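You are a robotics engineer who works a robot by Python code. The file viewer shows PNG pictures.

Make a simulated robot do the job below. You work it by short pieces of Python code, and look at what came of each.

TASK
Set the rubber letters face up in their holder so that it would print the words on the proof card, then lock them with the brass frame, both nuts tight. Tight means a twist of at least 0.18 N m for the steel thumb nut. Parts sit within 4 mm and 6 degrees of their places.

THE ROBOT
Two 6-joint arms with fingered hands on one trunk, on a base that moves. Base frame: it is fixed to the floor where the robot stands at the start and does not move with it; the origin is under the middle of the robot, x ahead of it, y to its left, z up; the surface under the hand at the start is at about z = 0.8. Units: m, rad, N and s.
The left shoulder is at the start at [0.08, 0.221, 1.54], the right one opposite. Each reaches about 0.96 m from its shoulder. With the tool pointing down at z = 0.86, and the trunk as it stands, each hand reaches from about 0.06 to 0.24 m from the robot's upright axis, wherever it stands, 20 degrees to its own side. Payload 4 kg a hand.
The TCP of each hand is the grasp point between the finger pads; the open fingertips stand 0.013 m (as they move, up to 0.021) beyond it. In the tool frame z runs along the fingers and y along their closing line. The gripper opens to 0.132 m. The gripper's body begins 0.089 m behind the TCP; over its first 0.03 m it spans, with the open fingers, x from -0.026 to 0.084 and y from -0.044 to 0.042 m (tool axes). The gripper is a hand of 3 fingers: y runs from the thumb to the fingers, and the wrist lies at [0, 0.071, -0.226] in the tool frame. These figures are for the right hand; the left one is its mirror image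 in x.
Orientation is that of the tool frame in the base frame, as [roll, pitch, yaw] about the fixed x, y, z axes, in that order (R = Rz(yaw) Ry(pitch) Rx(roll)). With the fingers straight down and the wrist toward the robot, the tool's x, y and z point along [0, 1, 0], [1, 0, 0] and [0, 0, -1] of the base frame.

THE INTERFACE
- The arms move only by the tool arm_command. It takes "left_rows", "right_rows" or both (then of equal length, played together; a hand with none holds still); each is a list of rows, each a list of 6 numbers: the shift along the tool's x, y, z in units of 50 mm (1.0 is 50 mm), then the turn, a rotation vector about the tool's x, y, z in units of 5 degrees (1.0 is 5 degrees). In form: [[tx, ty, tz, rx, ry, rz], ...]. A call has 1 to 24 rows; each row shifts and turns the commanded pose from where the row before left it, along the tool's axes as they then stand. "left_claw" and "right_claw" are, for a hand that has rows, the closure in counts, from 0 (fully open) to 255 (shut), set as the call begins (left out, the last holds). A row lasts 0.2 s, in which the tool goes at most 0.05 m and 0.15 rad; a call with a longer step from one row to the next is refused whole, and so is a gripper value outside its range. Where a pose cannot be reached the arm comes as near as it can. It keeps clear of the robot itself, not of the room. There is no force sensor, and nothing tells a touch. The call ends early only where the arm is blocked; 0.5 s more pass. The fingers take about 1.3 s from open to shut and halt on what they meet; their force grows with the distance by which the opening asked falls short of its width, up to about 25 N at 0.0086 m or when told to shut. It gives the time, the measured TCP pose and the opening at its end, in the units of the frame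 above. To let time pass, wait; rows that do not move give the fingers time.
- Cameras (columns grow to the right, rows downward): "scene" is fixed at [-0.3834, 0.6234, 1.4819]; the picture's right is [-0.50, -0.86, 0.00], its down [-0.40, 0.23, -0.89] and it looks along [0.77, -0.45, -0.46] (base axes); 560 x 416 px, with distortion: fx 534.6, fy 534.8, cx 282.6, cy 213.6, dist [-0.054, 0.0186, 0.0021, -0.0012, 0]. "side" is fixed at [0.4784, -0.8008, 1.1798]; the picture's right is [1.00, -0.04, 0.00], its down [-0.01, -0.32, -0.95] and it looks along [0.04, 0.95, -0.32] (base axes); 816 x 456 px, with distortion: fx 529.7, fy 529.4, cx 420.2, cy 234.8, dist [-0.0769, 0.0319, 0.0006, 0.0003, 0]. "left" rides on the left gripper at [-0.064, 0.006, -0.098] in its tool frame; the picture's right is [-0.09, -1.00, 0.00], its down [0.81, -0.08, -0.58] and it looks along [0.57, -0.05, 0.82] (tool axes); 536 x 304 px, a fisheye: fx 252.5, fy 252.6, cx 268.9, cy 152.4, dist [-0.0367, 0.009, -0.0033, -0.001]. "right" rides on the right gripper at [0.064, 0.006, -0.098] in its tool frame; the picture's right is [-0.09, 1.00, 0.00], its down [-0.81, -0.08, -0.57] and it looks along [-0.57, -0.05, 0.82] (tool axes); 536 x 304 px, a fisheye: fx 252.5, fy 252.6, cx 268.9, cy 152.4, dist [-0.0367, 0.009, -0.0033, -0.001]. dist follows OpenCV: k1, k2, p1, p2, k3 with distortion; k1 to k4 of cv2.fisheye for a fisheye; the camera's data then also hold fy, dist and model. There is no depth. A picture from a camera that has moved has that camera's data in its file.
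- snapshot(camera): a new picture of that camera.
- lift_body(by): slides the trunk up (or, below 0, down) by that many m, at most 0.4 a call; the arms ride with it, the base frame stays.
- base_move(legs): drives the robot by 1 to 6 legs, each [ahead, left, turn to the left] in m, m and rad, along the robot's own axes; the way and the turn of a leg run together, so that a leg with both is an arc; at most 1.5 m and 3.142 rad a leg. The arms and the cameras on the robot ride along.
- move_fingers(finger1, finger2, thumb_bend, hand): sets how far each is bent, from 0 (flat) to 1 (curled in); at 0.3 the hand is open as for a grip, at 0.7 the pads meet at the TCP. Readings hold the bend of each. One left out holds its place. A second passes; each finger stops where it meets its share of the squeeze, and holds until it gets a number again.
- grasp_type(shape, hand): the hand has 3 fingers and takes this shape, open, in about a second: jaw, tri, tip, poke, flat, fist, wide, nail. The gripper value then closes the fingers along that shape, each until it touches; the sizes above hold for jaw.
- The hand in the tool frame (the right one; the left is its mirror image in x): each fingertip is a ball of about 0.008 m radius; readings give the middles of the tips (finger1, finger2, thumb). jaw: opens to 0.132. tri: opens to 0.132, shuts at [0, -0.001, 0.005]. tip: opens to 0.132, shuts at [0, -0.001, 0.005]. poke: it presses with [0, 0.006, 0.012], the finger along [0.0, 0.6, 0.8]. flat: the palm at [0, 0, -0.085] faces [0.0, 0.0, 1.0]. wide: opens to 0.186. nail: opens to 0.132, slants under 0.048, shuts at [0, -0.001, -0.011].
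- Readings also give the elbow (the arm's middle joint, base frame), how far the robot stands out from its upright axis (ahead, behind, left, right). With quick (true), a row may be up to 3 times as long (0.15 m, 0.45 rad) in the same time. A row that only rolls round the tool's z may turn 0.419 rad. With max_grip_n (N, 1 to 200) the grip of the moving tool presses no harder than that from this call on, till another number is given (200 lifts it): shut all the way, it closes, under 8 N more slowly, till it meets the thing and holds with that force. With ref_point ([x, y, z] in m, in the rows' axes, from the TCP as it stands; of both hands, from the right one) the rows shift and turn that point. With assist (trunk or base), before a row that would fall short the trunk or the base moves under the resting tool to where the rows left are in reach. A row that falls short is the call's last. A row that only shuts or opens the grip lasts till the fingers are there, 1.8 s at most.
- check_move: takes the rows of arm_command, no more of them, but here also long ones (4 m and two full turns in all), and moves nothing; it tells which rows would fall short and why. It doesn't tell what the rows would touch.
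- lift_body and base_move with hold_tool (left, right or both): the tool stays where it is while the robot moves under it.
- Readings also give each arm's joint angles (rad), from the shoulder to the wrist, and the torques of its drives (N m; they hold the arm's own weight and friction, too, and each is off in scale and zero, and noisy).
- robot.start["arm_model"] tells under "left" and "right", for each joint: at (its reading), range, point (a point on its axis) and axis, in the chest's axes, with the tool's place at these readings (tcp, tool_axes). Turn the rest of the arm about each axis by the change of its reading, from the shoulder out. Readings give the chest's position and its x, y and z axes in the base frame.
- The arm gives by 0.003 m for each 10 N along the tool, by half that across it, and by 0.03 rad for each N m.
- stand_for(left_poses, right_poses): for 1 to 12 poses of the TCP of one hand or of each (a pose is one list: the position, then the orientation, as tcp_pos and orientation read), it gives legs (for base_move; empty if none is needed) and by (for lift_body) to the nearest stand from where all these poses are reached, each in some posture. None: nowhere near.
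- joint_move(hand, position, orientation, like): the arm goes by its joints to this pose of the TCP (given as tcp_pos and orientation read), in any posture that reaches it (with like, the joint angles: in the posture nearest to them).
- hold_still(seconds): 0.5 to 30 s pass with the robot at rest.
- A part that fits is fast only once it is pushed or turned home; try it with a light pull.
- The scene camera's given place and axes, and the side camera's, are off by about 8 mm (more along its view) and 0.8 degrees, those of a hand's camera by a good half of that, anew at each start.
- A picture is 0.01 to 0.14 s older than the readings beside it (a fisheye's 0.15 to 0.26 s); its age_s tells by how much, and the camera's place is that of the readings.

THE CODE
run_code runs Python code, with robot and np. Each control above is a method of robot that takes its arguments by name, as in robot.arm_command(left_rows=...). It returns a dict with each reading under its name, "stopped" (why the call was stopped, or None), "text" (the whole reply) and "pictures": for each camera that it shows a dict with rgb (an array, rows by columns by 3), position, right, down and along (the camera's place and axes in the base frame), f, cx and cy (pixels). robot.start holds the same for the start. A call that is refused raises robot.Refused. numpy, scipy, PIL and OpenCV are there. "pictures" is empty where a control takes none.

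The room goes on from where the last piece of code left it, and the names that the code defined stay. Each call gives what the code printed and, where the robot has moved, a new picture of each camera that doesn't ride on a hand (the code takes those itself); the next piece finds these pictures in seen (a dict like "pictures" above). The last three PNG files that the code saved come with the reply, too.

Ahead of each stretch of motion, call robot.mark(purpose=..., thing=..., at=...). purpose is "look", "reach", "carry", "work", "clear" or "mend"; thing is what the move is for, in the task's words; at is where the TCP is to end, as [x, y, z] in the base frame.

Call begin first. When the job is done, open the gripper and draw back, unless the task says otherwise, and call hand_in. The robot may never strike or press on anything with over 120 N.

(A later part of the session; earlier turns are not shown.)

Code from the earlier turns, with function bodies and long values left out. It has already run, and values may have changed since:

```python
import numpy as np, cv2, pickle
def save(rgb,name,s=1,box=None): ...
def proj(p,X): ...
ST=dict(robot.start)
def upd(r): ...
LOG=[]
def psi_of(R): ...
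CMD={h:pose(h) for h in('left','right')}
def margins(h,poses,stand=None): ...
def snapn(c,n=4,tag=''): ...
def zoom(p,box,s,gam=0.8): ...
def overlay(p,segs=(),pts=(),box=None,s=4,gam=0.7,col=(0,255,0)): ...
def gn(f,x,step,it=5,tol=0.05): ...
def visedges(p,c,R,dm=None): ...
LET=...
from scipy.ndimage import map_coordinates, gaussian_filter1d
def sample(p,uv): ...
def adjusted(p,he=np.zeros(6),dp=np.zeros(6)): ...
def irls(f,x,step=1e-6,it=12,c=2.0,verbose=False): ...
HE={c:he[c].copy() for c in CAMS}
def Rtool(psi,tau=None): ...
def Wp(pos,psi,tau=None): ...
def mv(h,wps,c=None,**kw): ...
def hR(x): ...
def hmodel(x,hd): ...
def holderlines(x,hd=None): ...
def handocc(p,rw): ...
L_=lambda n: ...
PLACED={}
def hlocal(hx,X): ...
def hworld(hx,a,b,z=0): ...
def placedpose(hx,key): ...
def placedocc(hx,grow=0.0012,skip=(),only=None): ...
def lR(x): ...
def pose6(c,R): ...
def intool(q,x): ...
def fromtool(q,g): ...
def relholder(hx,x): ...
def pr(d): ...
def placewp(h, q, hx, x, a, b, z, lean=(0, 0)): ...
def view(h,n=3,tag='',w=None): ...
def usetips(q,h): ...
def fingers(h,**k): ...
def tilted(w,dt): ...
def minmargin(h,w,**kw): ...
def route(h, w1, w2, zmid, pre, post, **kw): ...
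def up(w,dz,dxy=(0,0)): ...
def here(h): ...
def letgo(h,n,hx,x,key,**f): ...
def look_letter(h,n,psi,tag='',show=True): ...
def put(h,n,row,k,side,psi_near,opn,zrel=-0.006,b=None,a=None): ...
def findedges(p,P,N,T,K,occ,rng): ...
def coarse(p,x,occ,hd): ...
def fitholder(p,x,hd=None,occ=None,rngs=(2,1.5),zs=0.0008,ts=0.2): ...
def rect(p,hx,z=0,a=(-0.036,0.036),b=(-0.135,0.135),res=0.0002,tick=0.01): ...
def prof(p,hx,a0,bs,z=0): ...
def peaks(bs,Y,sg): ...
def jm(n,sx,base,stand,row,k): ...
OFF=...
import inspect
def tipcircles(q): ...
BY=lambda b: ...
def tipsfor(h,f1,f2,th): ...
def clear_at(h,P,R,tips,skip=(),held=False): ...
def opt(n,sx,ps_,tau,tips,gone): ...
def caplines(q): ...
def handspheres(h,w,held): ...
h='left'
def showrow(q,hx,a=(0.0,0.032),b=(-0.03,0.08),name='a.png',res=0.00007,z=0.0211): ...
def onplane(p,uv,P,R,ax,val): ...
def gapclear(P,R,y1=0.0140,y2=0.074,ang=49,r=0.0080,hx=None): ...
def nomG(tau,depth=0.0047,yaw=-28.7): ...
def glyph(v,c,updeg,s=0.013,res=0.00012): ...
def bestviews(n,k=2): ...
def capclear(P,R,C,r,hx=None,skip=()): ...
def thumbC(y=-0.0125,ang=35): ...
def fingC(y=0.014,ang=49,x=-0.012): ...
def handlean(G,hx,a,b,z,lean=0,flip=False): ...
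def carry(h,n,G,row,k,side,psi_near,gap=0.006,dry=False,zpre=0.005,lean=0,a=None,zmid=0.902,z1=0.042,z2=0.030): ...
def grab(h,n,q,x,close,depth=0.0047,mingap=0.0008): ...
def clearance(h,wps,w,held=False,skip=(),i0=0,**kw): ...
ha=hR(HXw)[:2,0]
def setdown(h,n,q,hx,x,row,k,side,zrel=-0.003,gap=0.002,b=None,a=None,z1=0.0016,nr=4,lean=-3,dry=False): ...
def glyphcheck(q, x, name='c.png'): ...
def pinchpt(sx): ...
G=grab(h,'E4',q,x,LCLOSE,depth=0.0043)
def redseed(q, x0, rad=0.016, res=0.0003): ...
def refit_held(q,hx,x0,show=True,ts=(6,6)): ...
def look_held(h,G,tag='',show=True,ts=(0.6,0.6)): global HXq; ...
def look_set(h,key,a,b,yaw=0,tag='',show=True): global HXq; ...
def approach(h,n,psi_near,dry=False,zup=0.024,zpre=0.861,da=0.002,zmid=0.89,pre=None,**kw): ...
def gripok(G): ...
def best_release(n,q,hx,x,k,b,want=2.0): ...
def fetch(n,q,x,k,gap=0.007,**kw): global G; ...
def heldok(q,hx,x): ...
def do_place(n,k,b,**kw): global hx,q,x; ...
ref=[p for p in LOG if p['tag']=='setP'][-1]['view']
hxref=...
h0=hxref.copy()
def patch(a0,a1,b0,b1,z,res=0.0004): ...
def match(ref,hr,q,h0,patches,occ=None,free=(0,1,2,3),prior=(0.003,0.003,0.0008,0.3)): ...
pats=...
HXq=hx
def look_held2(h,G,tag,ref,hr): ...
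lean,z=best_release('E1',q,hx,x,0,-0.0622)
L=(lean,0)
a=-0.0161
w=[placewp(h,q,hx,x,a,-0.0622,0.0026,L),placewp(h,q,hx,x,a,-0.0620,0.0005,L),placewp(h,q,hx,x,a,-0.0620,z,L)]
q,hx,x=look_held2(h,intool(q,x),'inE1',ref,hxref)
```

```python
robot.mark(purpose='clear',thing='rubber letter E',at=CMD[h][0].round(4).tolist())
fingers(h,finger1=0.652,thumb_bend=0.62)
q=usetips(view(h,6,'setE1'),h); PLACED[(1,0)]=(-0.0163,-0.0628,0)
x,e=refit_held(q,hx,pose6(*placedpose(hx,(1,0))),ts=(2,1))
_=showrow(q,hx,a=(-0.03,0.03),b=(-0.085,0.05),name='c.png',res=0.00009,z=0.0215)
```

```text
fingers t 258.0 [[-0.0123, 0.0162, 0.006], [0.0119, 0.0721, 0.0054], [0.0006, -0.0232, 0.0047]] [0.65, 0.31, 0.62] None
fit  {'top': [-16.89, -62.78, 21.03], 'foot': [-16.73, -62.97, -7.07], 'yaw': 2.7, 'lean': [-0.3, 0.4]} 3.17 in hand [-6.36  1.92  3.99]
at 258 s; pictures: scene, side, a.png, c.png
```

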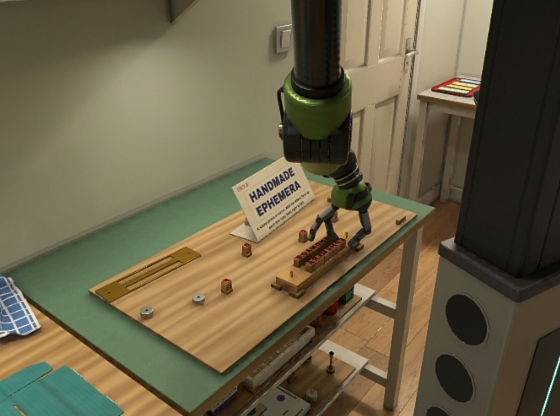

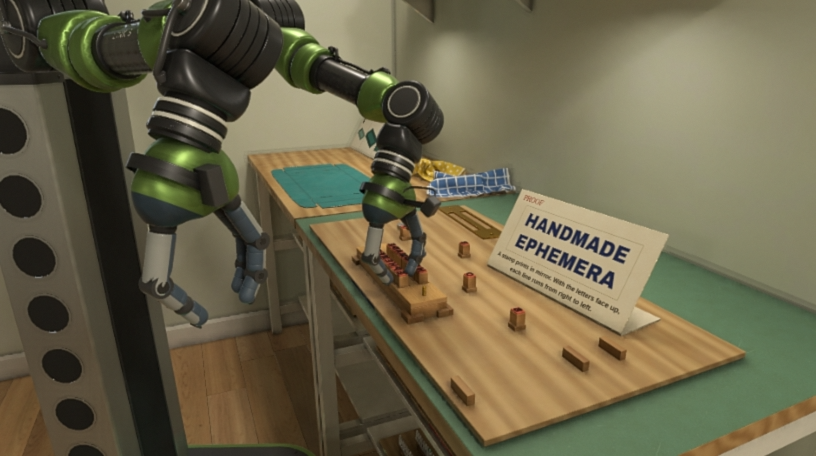

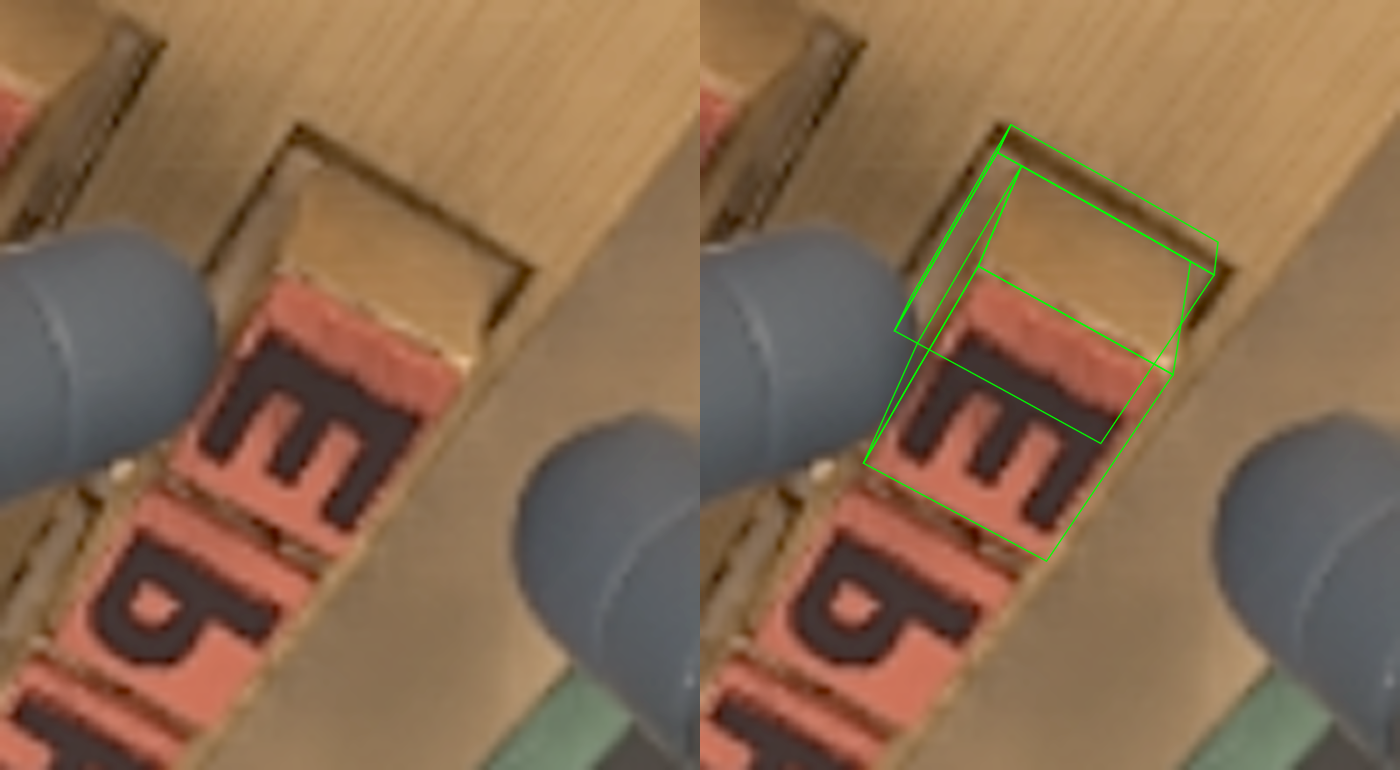

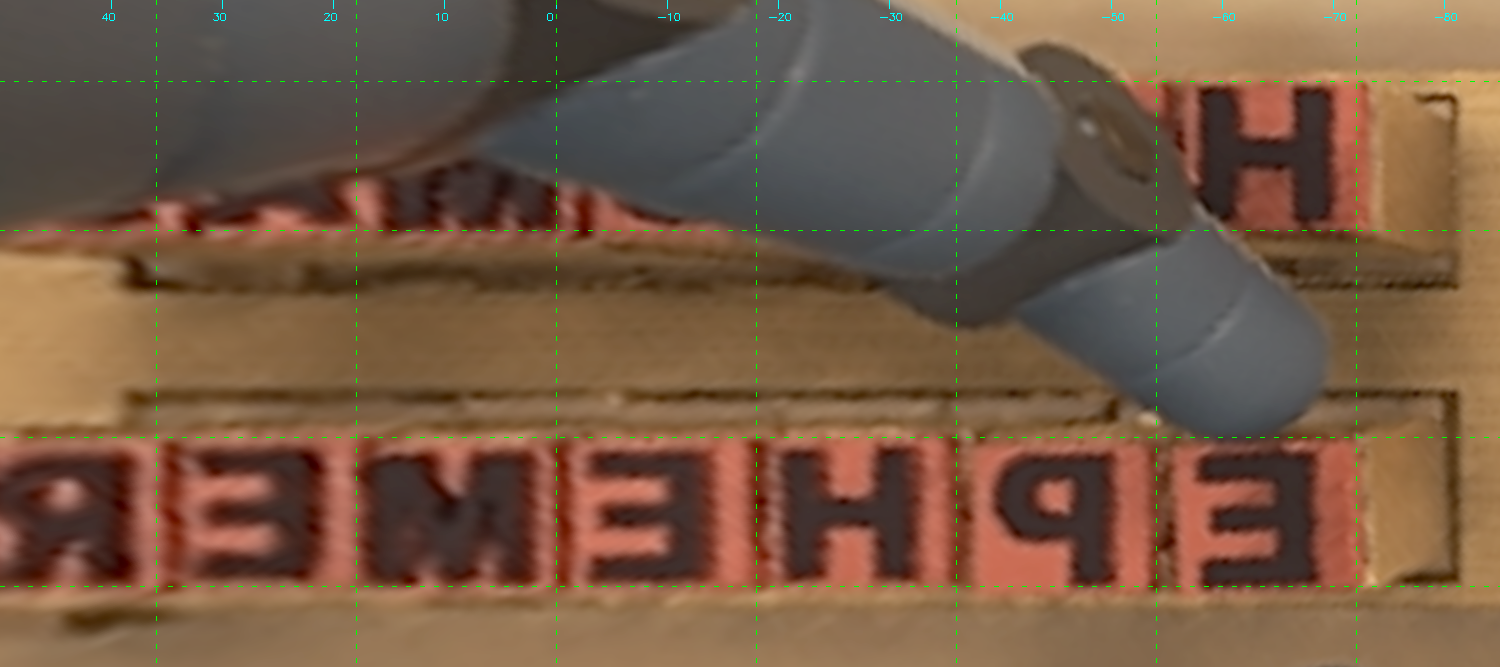

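```python
LET.pop('E1',None); PLACED[(1,0)]=(-0.0162,-0.063,1.5)
fx0=np.array([0.642,0.367,0.8102,18.0])
ims=[]
for t in('preM2','atM2','preP','atP','look'):
    v=[p for p in LOG if p['tag']==t][-1]['view']
    im=rect(v,fx0,0.0035,(-0.04,0.04),(-0.14,0.14),0.0002); cv2.putText(im,t,(5,60),0,0.6,(0,255,0),1); ims.append(im)
    print(t,(hlocal(fx0,v['position'])*1000).round(0))
save(np.vstack(ims[:3]),'a.png'); save(np.vstack(ims[3:]),'b.png')
```

```text
preM2 [-50.  -5. 147.]
atM2 [-59.  -8. 125.]
preP [-63. -79. 148.]
atP [-64. -79. 125.]
look [-203.   54.  216.]
at 258 s; pictures: a.png, b.png
```

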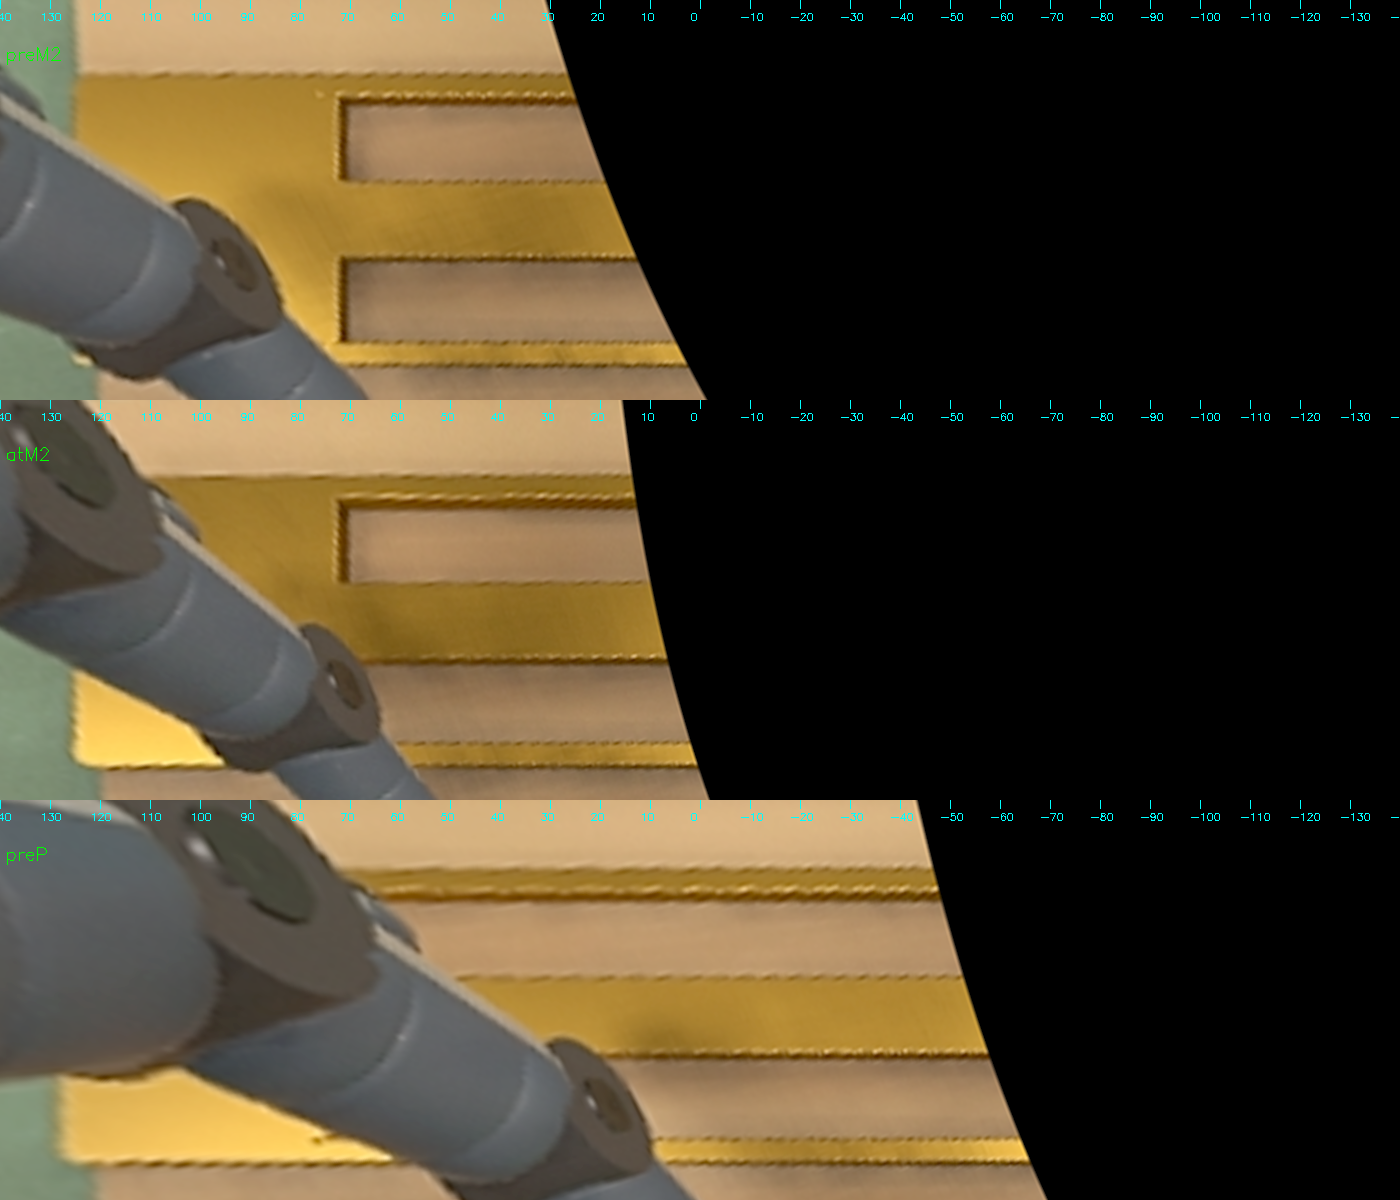

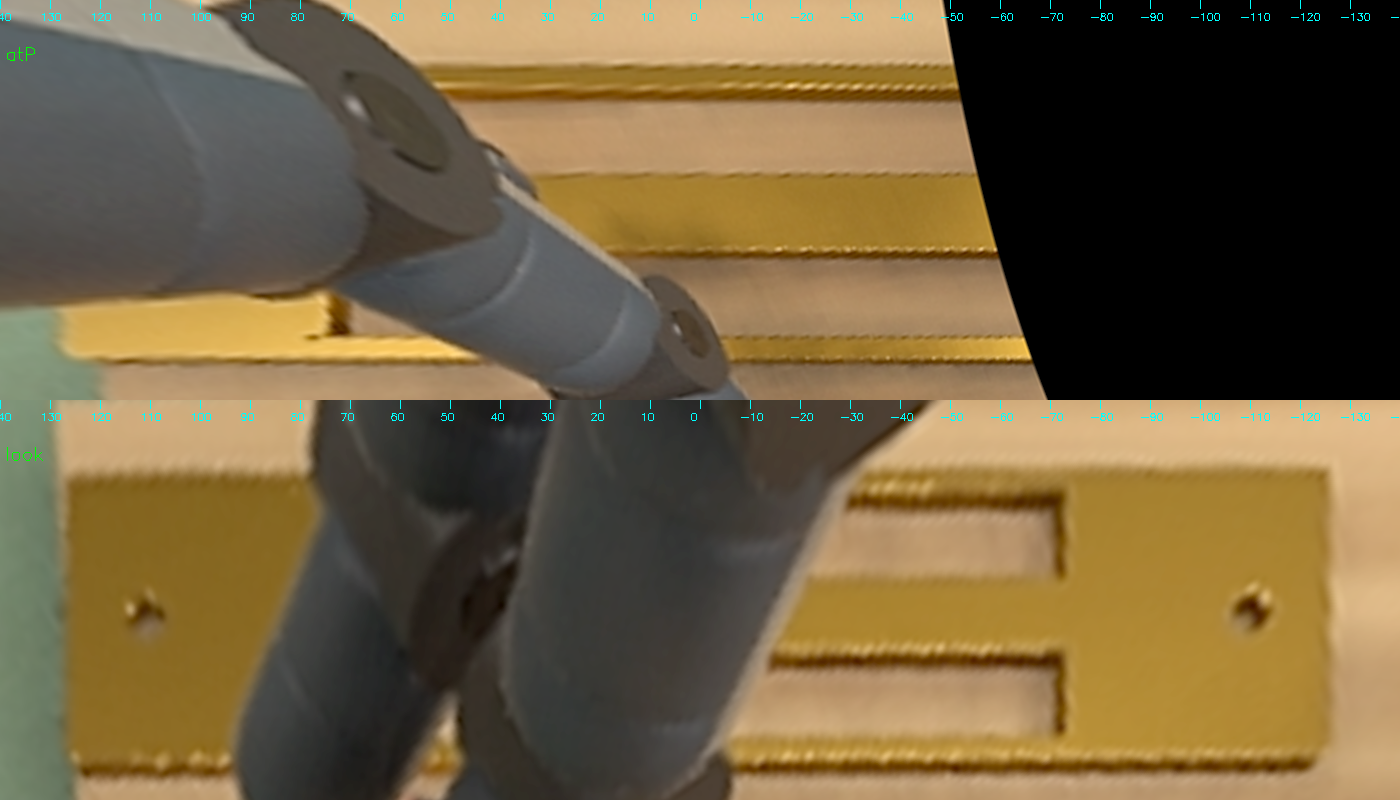

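```python
fx0=np.r_[hworld(fx0,-0.0032,0.0,0)[:2],0.8102,18.1]; print(fx0)
wf=Wp(np.r_[fx0[:2],0.866]-OFF[h],fx0[3]-180,0)
w=route(h,up(here(h),0.028,ha*0.003),up(wf,0.014),0.895,[],[wf])
print(clearance(h,w,0.03,i0=2)); print(mv(h,w,dry=True))
for z in(0.81,0.83,0.87,0.9):
    m=margins(h,[(np.r_[fx0[:2],z],Rtool(fx0[3]-180,0))])[0]; print(z,round(m[0],3),m[1],m[2].round(2))
print(robot.start['arm_model']['left'] if isinstance(robot.start['arm_model'],dict) else '')
```

```text
[ 0.63895662  0.36601115  0.8102     18.1       ]
route margin 0.07 lean 4 bulge 0.000
[((1, 1), 14.2, 4), ((1, 2), 14.5, 6), ((1, 0), 14.8, 3), ((0, 3), 15.2, 10)]
left rows 30 least margin 0.069 joint 5 row 10 jump 0.23 end [ 0.15  0.23  0.    1.07 -0.17 -0.62 -2.88] min q4 1.07
every row is in reach
0.81 0.255 6 [ 0.15  0.35  0.    0.69 -0.29 -0.37 -2.75]
0.83 0.192 6 [ 0.15  0.3   0.    0.85 -0.23 -0.47 -2.81]
0.87 0.13 6 [ 0.15  0.23  0.    1.07 -0.18 -0.62 -2.87]
0.9 0.103 6 [ 0.15  0.2   0.    1.21 -0.16 -0.73 -2.9 ]
{'at': [1.19031, 0.53512, 0.0, 1.1767, -0.68714, -1.92108, -1.3645], 'range': [[-1.8675, 1.8675], [-1.15192, 2.16421], [0.0, 0.0], [0.03491, 2.56563], [-2.86234, 2.86234], [-2.00713, 2.00713], [-3.00197, 3.00197]], 'point': [[0.0755, 0.2178, 0.1044], [0.0758, 0.218, 0.0008], [0.0973, 0.2714, -0.0959], [0.1597, 0.4264, -0.3019], [0.202, 0.532, -0.3237], [0.2874, 0.7457, -0.2904], [0.2427, 0.7459, -0.3442]], 'axis': [[-0.0027, -0.0019, 1.0], [0.9285, -0.3713, 0.0019], [0.0, 0.0, 0.0], [0.9285, -0.3713, 0.0019], [-0.3673, -0.919, -0.1433], [0.7526, -0.2031, -0.6264], [0.6394, -0.002, 0.7689]], 'slides': [False, False, False, False, False, False, False], 'tcp': [0.2177, 0.7463, -0.5163], 'tool_axes': [[-0.0001, 1.0, 0.0027], [1.0, 0.0, 0.0044], [0.0044, 0.0027, -1.0]]}
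at 258 s; pictures: scene, side
```

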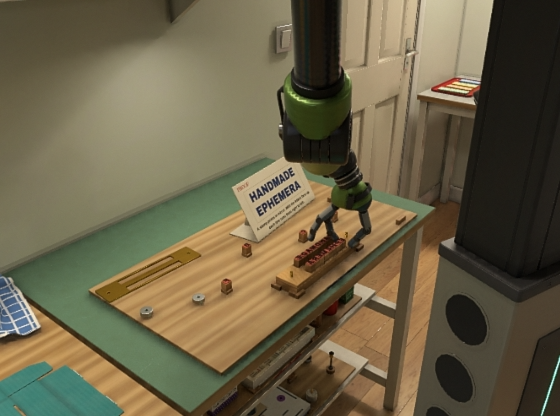

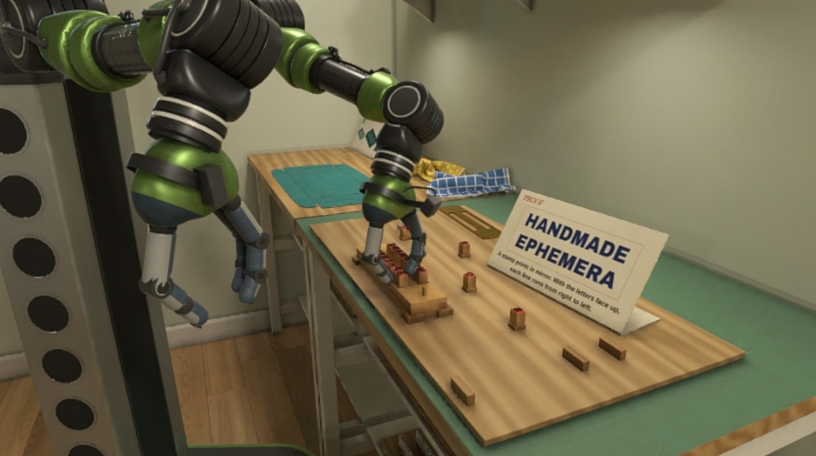

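```python
robot.mark(purpose='reach',thing='brass frame',at=wf[0].round(4).tolist())
mv(h,w,settle=0)
r=upd(robot.grasp_type(shape='nail',hand=h)); print(r['text'])
q=view(h,4,'preF'); q['tips']=np.array(ST[h+'_fingertips'])
save(zoom(q,(0,0,536,304),2.8),'a.png')
im=rect(q,fx0,0.003,(-0.04,0.04),(-0.14,0.14),0.0002); save(im,'b.png')
```

```text
left t 265.3 at [0.6394 0.3655 0.8673] err mm [ 2.1 -1.8 -0.3] deg [-0.06  0.2  -0.06] w 0.0262 cz 1.5763
time_s: 266.2
left_tcp_pos: [0.6393, 0.3655, 0.8673]
left_orientation: [3.14, 0.0, -1.256]
left_grip_width: 0.1311
left_shape: nail
left_bend: [0.31, 0.3, 0.3]
left_fingertips: [[-0.0114, 0.072, 0.0059], [0.0124, 0.0743, 0.0058], [-0.0001, -0.074, 0.005]]
left_joint angles: [0.145, 0.223, 0.0, 1.082, -0.185, -0.623, -2.862]
left_joint torques: [1.23, 14.66, 0.4, 7.87, -0.23, 0.47, -0.45]
left_elbow: [0.2556, 0.296, 1.2189]
right_tcp_pos: [0.3074, -0.3426, 0.9609]
right_orientation: [3.002, -0.002, 2.515]
right_grip_width: 0.0431
right_shape: fingers
right_bend: [0.55, 0.61, 0.6]
right_fingertips: [[0.0116, 0.0331, 0.0045], [-0.0114, 0.0234, 0.0052], [-0.0007, -0.0237, 0.0034]]
right_joint angles: [0.668, -0.374, 0.0, 1.998, -0.555, -1.599, -1.63]
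right_joint torques: [-0.45, 0.41, -1.65, 7.32, -0.59, -0.25, -0.01]
right_elbow: [0.0565, -0.0993, 1.2154]
trunk travel left (down, up): [-0.829, 0.011]
robot x, y, heading: [0.0557, 0.0599, 0.006]
stands out: [0.668, 0.29, 0.392, 0.465]
chest position: [0.0577, 0.0581, 1.5763]
chest axes: [[1.0, 0.0045, -0.0015], [-0.0045, 1.0, -0.0001], [0.0015, 0.0001, 1.0]]
at 266 s; pictures: scene, side, a.png, b.png
```

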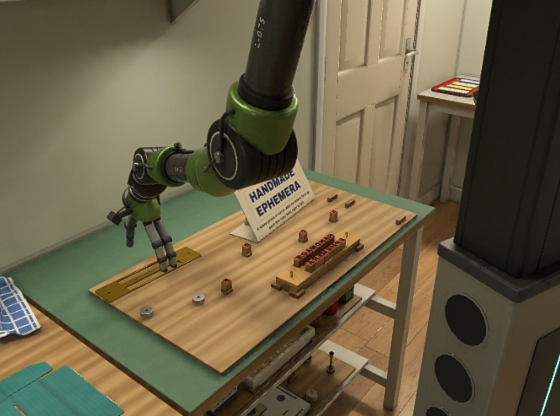

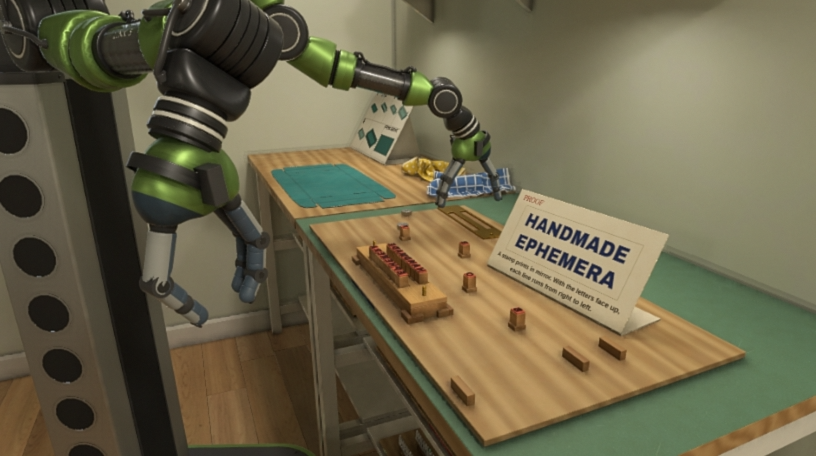

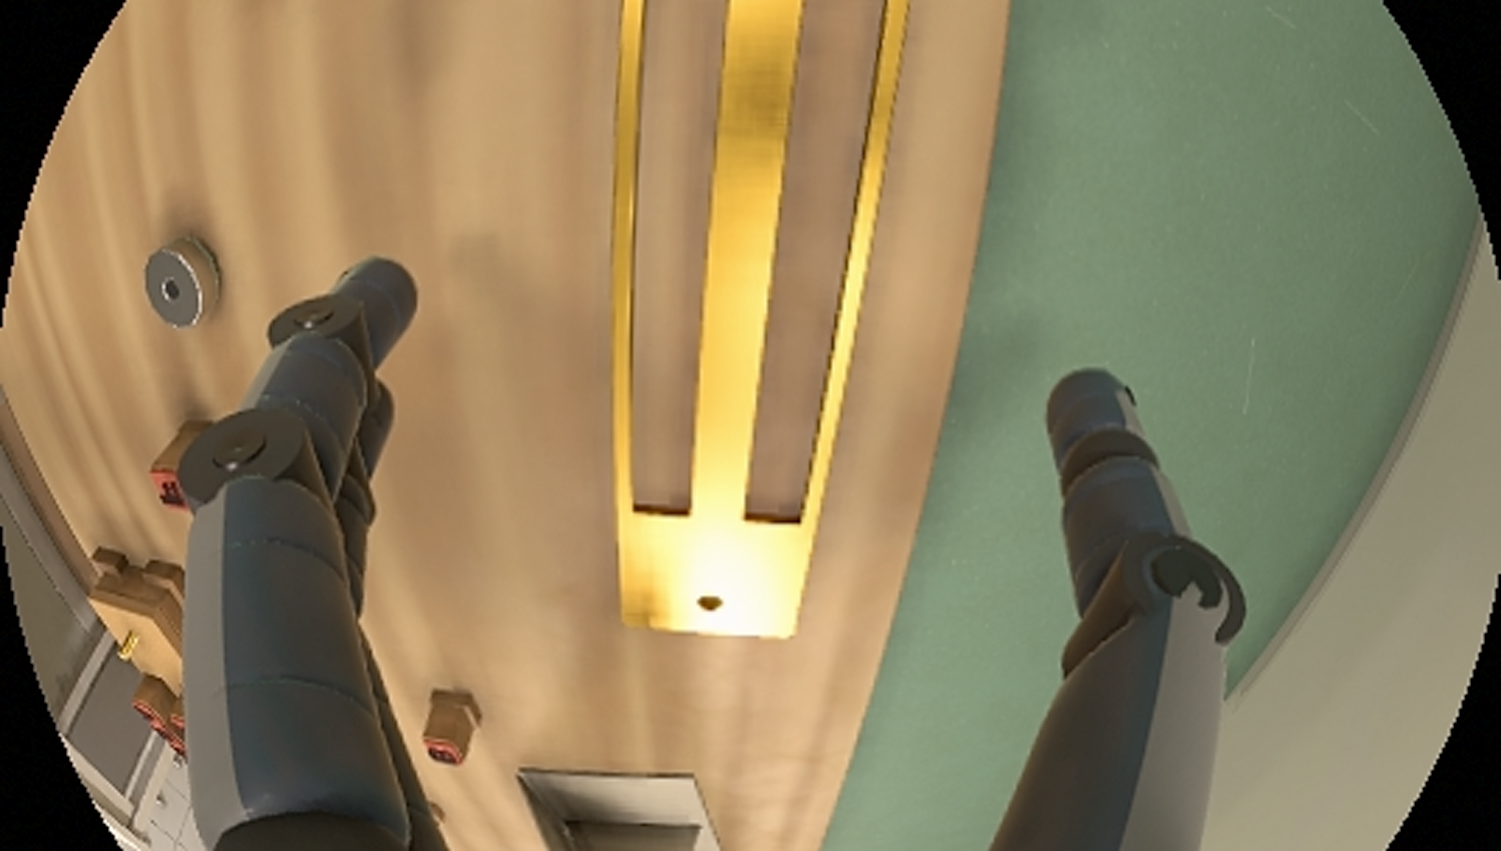

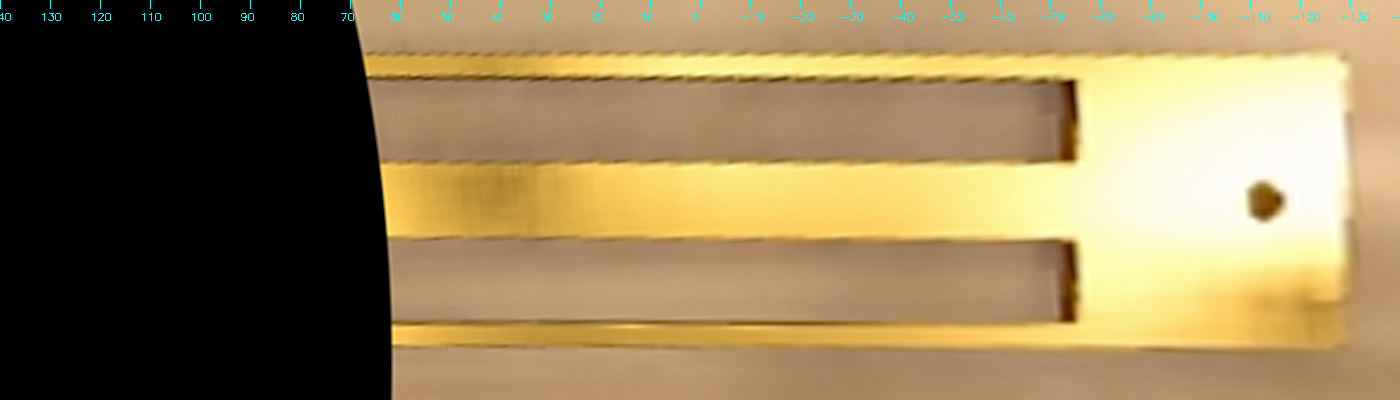

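```python
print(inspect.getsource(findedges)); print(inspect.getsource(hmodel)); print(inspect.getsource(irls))
im=rect(q,fx0,0.003,(-0.036,0.036),(0.02,0.055),0.0001).astype(float)[:,:,:]
A=np.arange(0.036,-0.036,-0.0001)*1000
import matplotlib
```

```text
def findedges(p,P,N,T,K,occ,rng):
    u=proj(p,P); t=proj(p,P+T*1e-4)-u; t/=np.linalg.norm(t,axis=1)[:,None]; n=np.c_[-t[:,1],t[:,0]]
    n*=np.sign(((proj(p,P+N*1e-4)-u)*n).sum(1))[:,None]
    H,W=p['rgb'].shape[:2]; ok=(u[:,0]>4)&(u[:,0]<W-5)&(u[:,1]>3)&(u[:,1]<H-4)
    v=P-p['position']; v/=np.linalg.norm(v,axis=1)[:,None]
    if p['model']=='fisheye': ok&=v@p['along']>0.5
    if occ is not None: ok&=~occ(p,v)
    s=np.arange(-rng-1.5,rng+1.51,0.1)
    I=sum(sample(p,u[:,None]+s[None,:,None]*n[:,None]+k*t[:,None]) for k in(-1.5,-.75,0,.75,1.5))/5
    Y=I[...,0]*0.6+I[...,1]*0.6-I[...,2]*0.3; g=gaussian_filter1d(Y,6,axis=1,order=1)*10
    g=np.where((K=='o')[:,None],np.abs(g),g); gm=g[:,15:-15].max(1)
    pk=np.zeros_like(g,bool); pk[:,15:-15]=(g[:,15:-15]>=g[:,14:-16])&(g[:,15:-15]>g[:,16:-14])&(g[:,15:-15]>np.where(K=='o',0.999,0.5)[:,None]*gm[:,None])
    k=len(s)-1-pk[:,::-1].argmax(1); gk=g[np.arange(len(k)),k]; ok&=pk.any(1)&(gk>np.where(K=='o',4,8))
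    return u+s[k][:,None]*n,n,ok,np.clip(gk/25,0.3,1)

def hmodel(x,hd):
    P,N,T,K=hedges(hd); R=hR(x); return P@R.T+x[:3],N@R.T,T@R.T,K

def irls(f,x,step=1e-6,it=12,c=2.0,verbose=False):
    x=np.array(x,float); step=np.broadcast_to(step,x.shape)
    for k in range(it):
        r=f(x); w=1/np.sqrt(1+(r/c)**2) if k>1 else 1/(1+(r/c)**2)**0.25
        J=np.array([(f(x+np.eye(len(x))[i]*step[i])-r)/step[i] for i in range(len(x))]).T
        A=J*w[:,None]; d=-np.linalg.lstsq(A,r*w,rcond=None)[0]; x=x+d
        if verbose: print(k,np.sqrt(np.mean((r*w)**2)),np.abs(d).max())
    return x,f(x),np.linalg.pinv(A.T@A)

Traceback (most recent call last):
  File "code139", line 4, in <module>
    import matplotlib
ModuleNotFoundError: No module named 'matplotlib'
at 266 s; pictures: none, as the robot has not moved
```

```python
FD=dict(Wf=0.0291,Wi=0.0076,Wo=0.0244,Lw=0.0733,Lf=0.127,Lh=0.111,T=0.0032)
def fedges(fd):
    P=[];N=[];T=[];K=[]
    def add(a,b,n,k):
        for aa,bb in np.broadcast(a,b): P.append((aa,bb,0)); N.append((*n,0)); T.append((-n[1],n[0],0)); K.append(k)
    bs=np.arange(-0.068,0.069,0.004)
    for s in(1,-1):
        add(s*fd['Wf'],np.arange(-0.12,0.121,0.004),(s,0),'out'); add(s*fd['Wi'],bs,(s,0),'in'); add(s*fd['Wo'],bs,(-s,0),'wo')
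        for t in(1,-1): add(s*np.arange(0.011,0.022,0.002),t*fd['Lw'],(0,-t),'end')
        add(np.arange(-0.024,0.025,0.004),s*fd['Lf'],(0,s),'oend')
    return np.array(P),np.array(N,float),np.array(T,float),np.array(K)
def fmodel(x,fd):
    P,N,T,K=fedges(fd); R=hR(x); return P@R.T+x[:3],N@R.T,T@R.T,K
def fedgefind(p,P,N,T,K,occ,rng,mode):
    u=proj(p,P); t=proj(p,P+T*1e-4)-u; t/=np.linalg.norm(t,axis=1)[:,None]; n=np.c_[-t[:,1],t[:,0]]
    n*=np.sign(((proj(p,P+N*1e-4)-u)*n).sum(1))[:,None]
    ok=(u[:,0]>4)&(u[:,0]<531)&(u[:,1]>3)&(u[:,1]<300); v=P-p['position']; v/=np.linalg.norm(v,axis=1)[:,None]; ok&=v@p['along']>0.5
    if occ is not None: ok&=~occ(p,v)
    s=np.arange(-rng-1.5,rng+1.51,0.1); I=sum(sample(p,u[:,None]+s[None,:,None]*n[:,None]+k*t[:,None]) for k in(-1.5,-.75,0,.75,1.5))/5
    Y=I[...,0]*0.5+I[...,1]*0.7-I[...,2]*mode; g=-gaussian_filter1d(Y,6,axis=1,order=1)*10
    g[:,:15]=0; g[:,-15:]=0; k=g.argmax(1); gk=g.max(1); ok&=(gk>5)&(k>15)&(k<len(s)-16)
    return u+s[k][:,None]*n,n,ok,np.clip(gk/25,0.3,1)
def fitframe(p,x,fd=None,occ=None,dims=(),zs=0.0005,ts=0.2,mode=0.6,rngs=(4,2)):
    fd=dict(fd or FD); x=np.r_[x,0,0][:6].astype(float); x0=x.copy(); y=np.r_[x,[fd[k] for k in dims]]; y0=y.copy()
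    for rng in rngs:
        mk=lambda y:fmodel(y[:6],{**fd,**dict(zip(dims,y[6:]))})
        U,n,ok,w=fedgefind(p,*mk(y),occ,rng,mode)
        f=lambda y:np.r_[(((proj(p,mk(y)[0])-U)*n).sum(1)*w)[ok]/0.3,np.repeat(np.r_[(y[2]-x0[2])/zs,(y[4]-x0[4])/ts,(y[5]-x0[5])/ts,(y[:2]-x0[:2])/0.004,(y[3]-x0[3])/2,(y[6:]-y0[6:])/0.001]/3,36)]
        y,r,C=irls(f,y,[1e-6]*3+[1e-3]*3+[1e-6]*len(dims),it=6,c=1.0)
    K=mk(y)[3]; print('frame',y[:6].round(4),{k:round(v*1000,2) for k,v in zip(dims,y[6:])},{k:int((ok&(K==k)).sum()) for k in set(K)},'rms %.2f'%(np.sqrt(np.median(r[:ok.sum()]**2))*0.3))
    return y[:6],dict(zip(dims,y[6:]))
def framelines(x,fd=None):
    fd=fd or FD; R=hR(x); box=lambda a0,a1,L:np.array([[a0,-L,0],[a0,L,0],[a1,L,0],[a1,-L,0],[a0,-L,0]])
    t=np.linspace(0,2*np.pi,17); S=[box(-fd['Wf'],fd['Wf'],fd['Lf']),box(fd['Wi'],fd['Wo'],fd['Lw']),box(-fd['Wi'],-fd['Wo'],fd['Lw'])]+[np.c_[0.0035*np.cos(t),s*fd['Lh']+0.0035*np.sin(t),0*t] for s in(1,-1)]
    return [V@R.T+x[:3] for V in S]
fx,dd=fitframe(q,np.r_[hworld(fx0,0,-0.0018,0)[:2],0.8134,18.1],occ=handocc,dims=('Wf','Wi','Wo'),zs=0.0002,ts=0.1)
save(overlay(q,framelines(fx,{**FD,**dd}),[],(190,0,350,245),4.5,1.0),'a.png')
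print(hlocal(fx,q['tcp'])*1000,psi_of(q['R']))
```

```text
frame [ 0.6395  0.3642  0.8134 18.0065 -0.0352 -0.0034] {'Wf': np.float64(28.95), 'Wi': np.float64(7.36), 'Wo': np.float64(24.95)} {np.str_('in'): 66, np.str_('wo'): 67, np.str_('out'): 93, np.str_('end'): 12, np.str_('oend'): 13} rms 0.11
[ 0.11991122  1.56806172 53.25573621] -161.9317495241489
at 266 s; pictures: a.png
```

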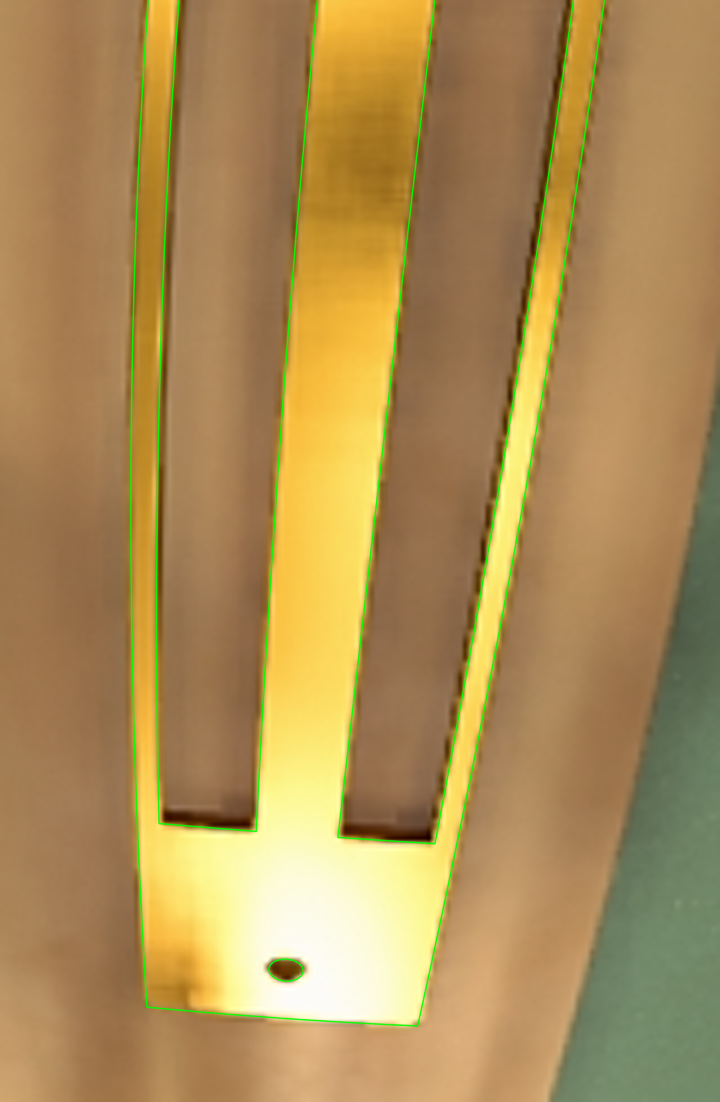

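```python
FD.update(Wf=0.029,Wi=0.0074,Wo=0.0248)
tgt=hworld(fx,0,0.0003,0); P=np.r_[tgt[:2],0.837]-(q['tcp']-q['cmd'][0])
robot.mark(purpose='reach',thing='brass frame',at=P.round(4).tolist())
mv(h,[Wp(P,fx[3]-180,0)],n=4,settle=3,c=124)
print(ST['left_fingertips'],ST['left_bend'])
q=view(h,4,'preF2'); q['tips']=np.array(ST[h+'_fingertips'])
save(overlay(q,tipcircles(q),[],(60,0,480,304),3.3,0.6),'a.png')
pd=adjusted(snapn('side',8),HE['side']); ps=adjusted(snapn('scene',8),HE['scene'])
save(np.hstack([zoom(pd,(430,165,510,245),9,0.7),zoom(ps,(105,220,185,300),9,0.7)]),'b.png')
```

```text
left t 268.2 at [0.6405 0.3642 0.8376] err mm [ 3.  -1.8 -0.3] deg [-0.03  0.09  0.03] w 0.068 cz 1.5763
[[-0.0118, 0.0408, 0.0034], [0.0114, 0.0413, 0.0028], [0.0005, -0.0426, 0.0013]] [0.5, 0.5, 0.48]
at 268 s; pictures: scene, side, a.png, b.png
```

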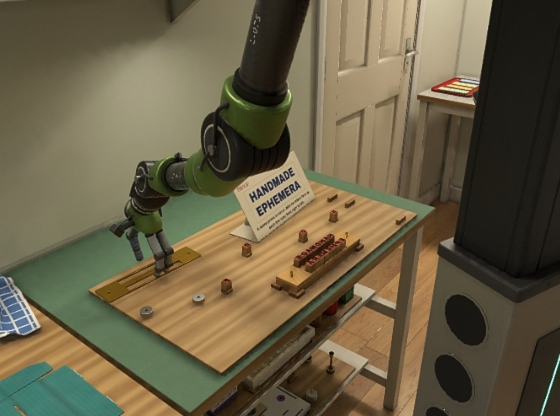

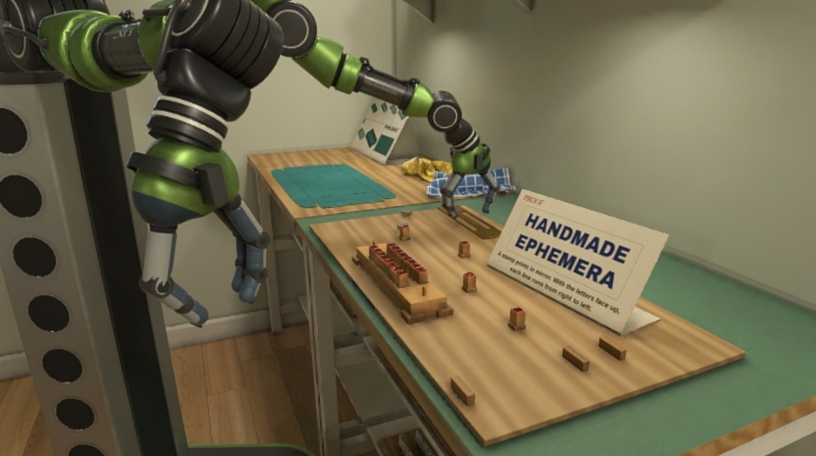

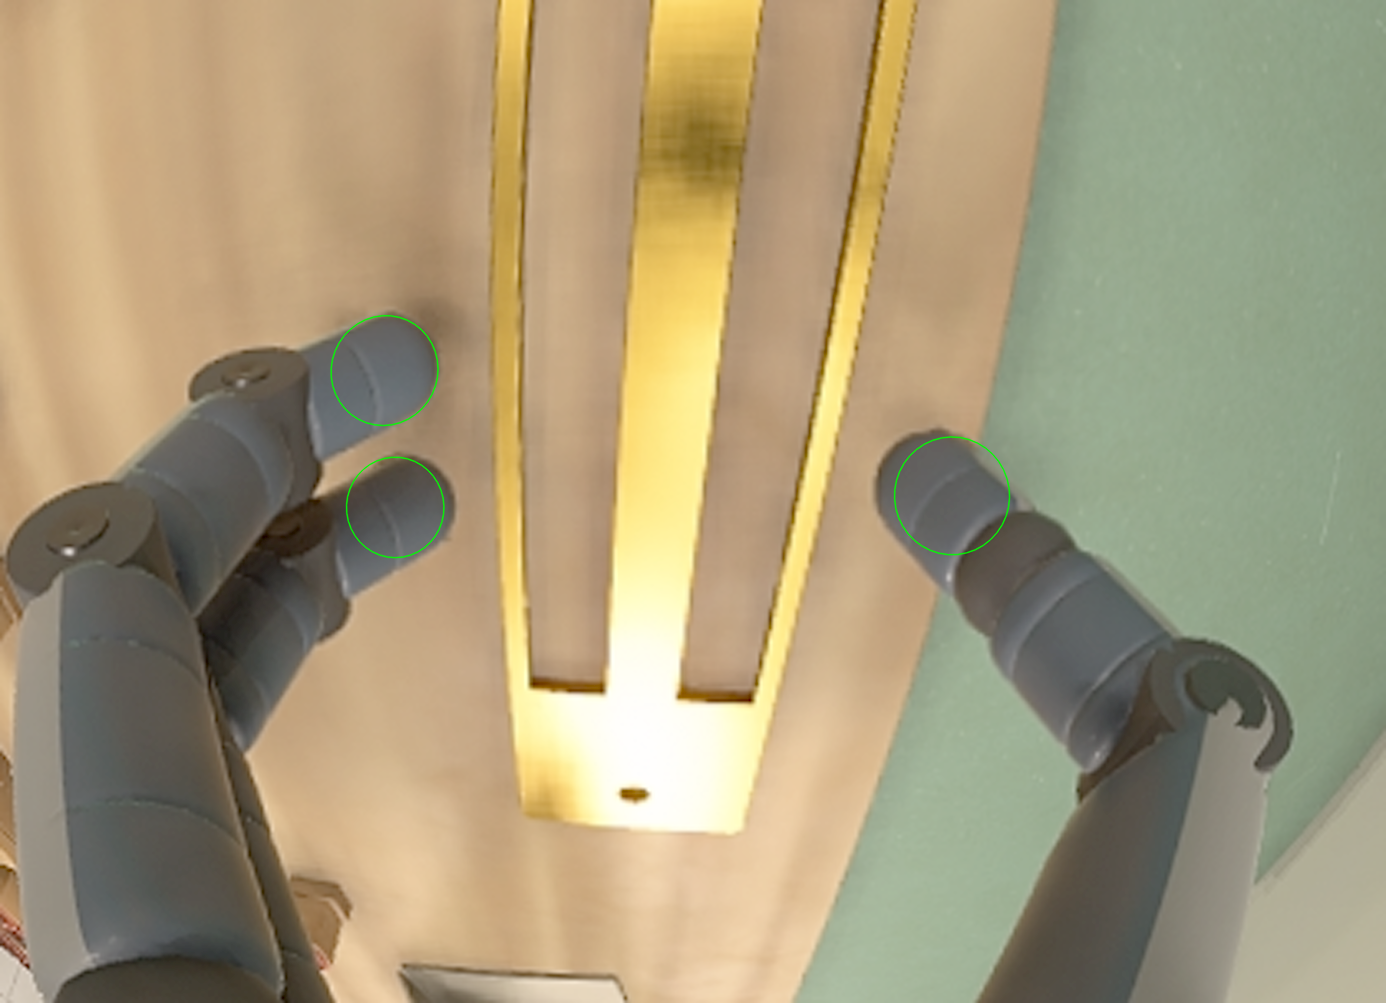

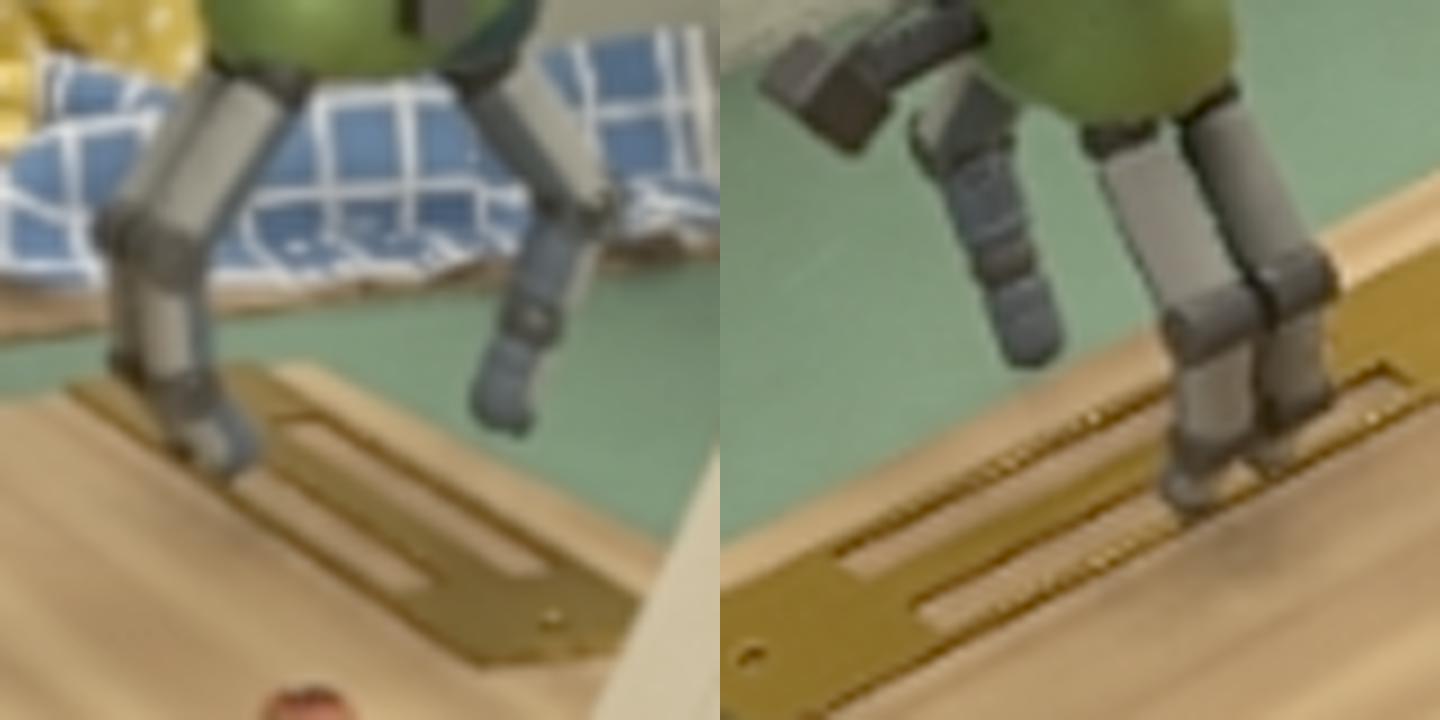

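```python
pd=adjusted(snapn('side',24),HE['side']); qr=view('right',12,'rnail'); qr['tips']=np.array(ST['right_fingertips'])
q=view(h,12,'preF2b'); q['tips']=np.array(ST[h+'_fingertips'])
a1=zoom(pd,(170,290,215,335),14,0.55); a2=zoom(pd,(225,265,270,310),14,0.55)
save(np.hstack([a1,a2]),'a.png')
save(np.hstack([zoom(q,(150,85,220,180),7,0.5),zoom(q,(315,115,385,210),7,0.5),cv2.resize(zoom(qr,(180,70,340,200),4,0.5),(818,665))]),'b.png')
```

```text
at 268 s; pictures: a.png, b.png
```

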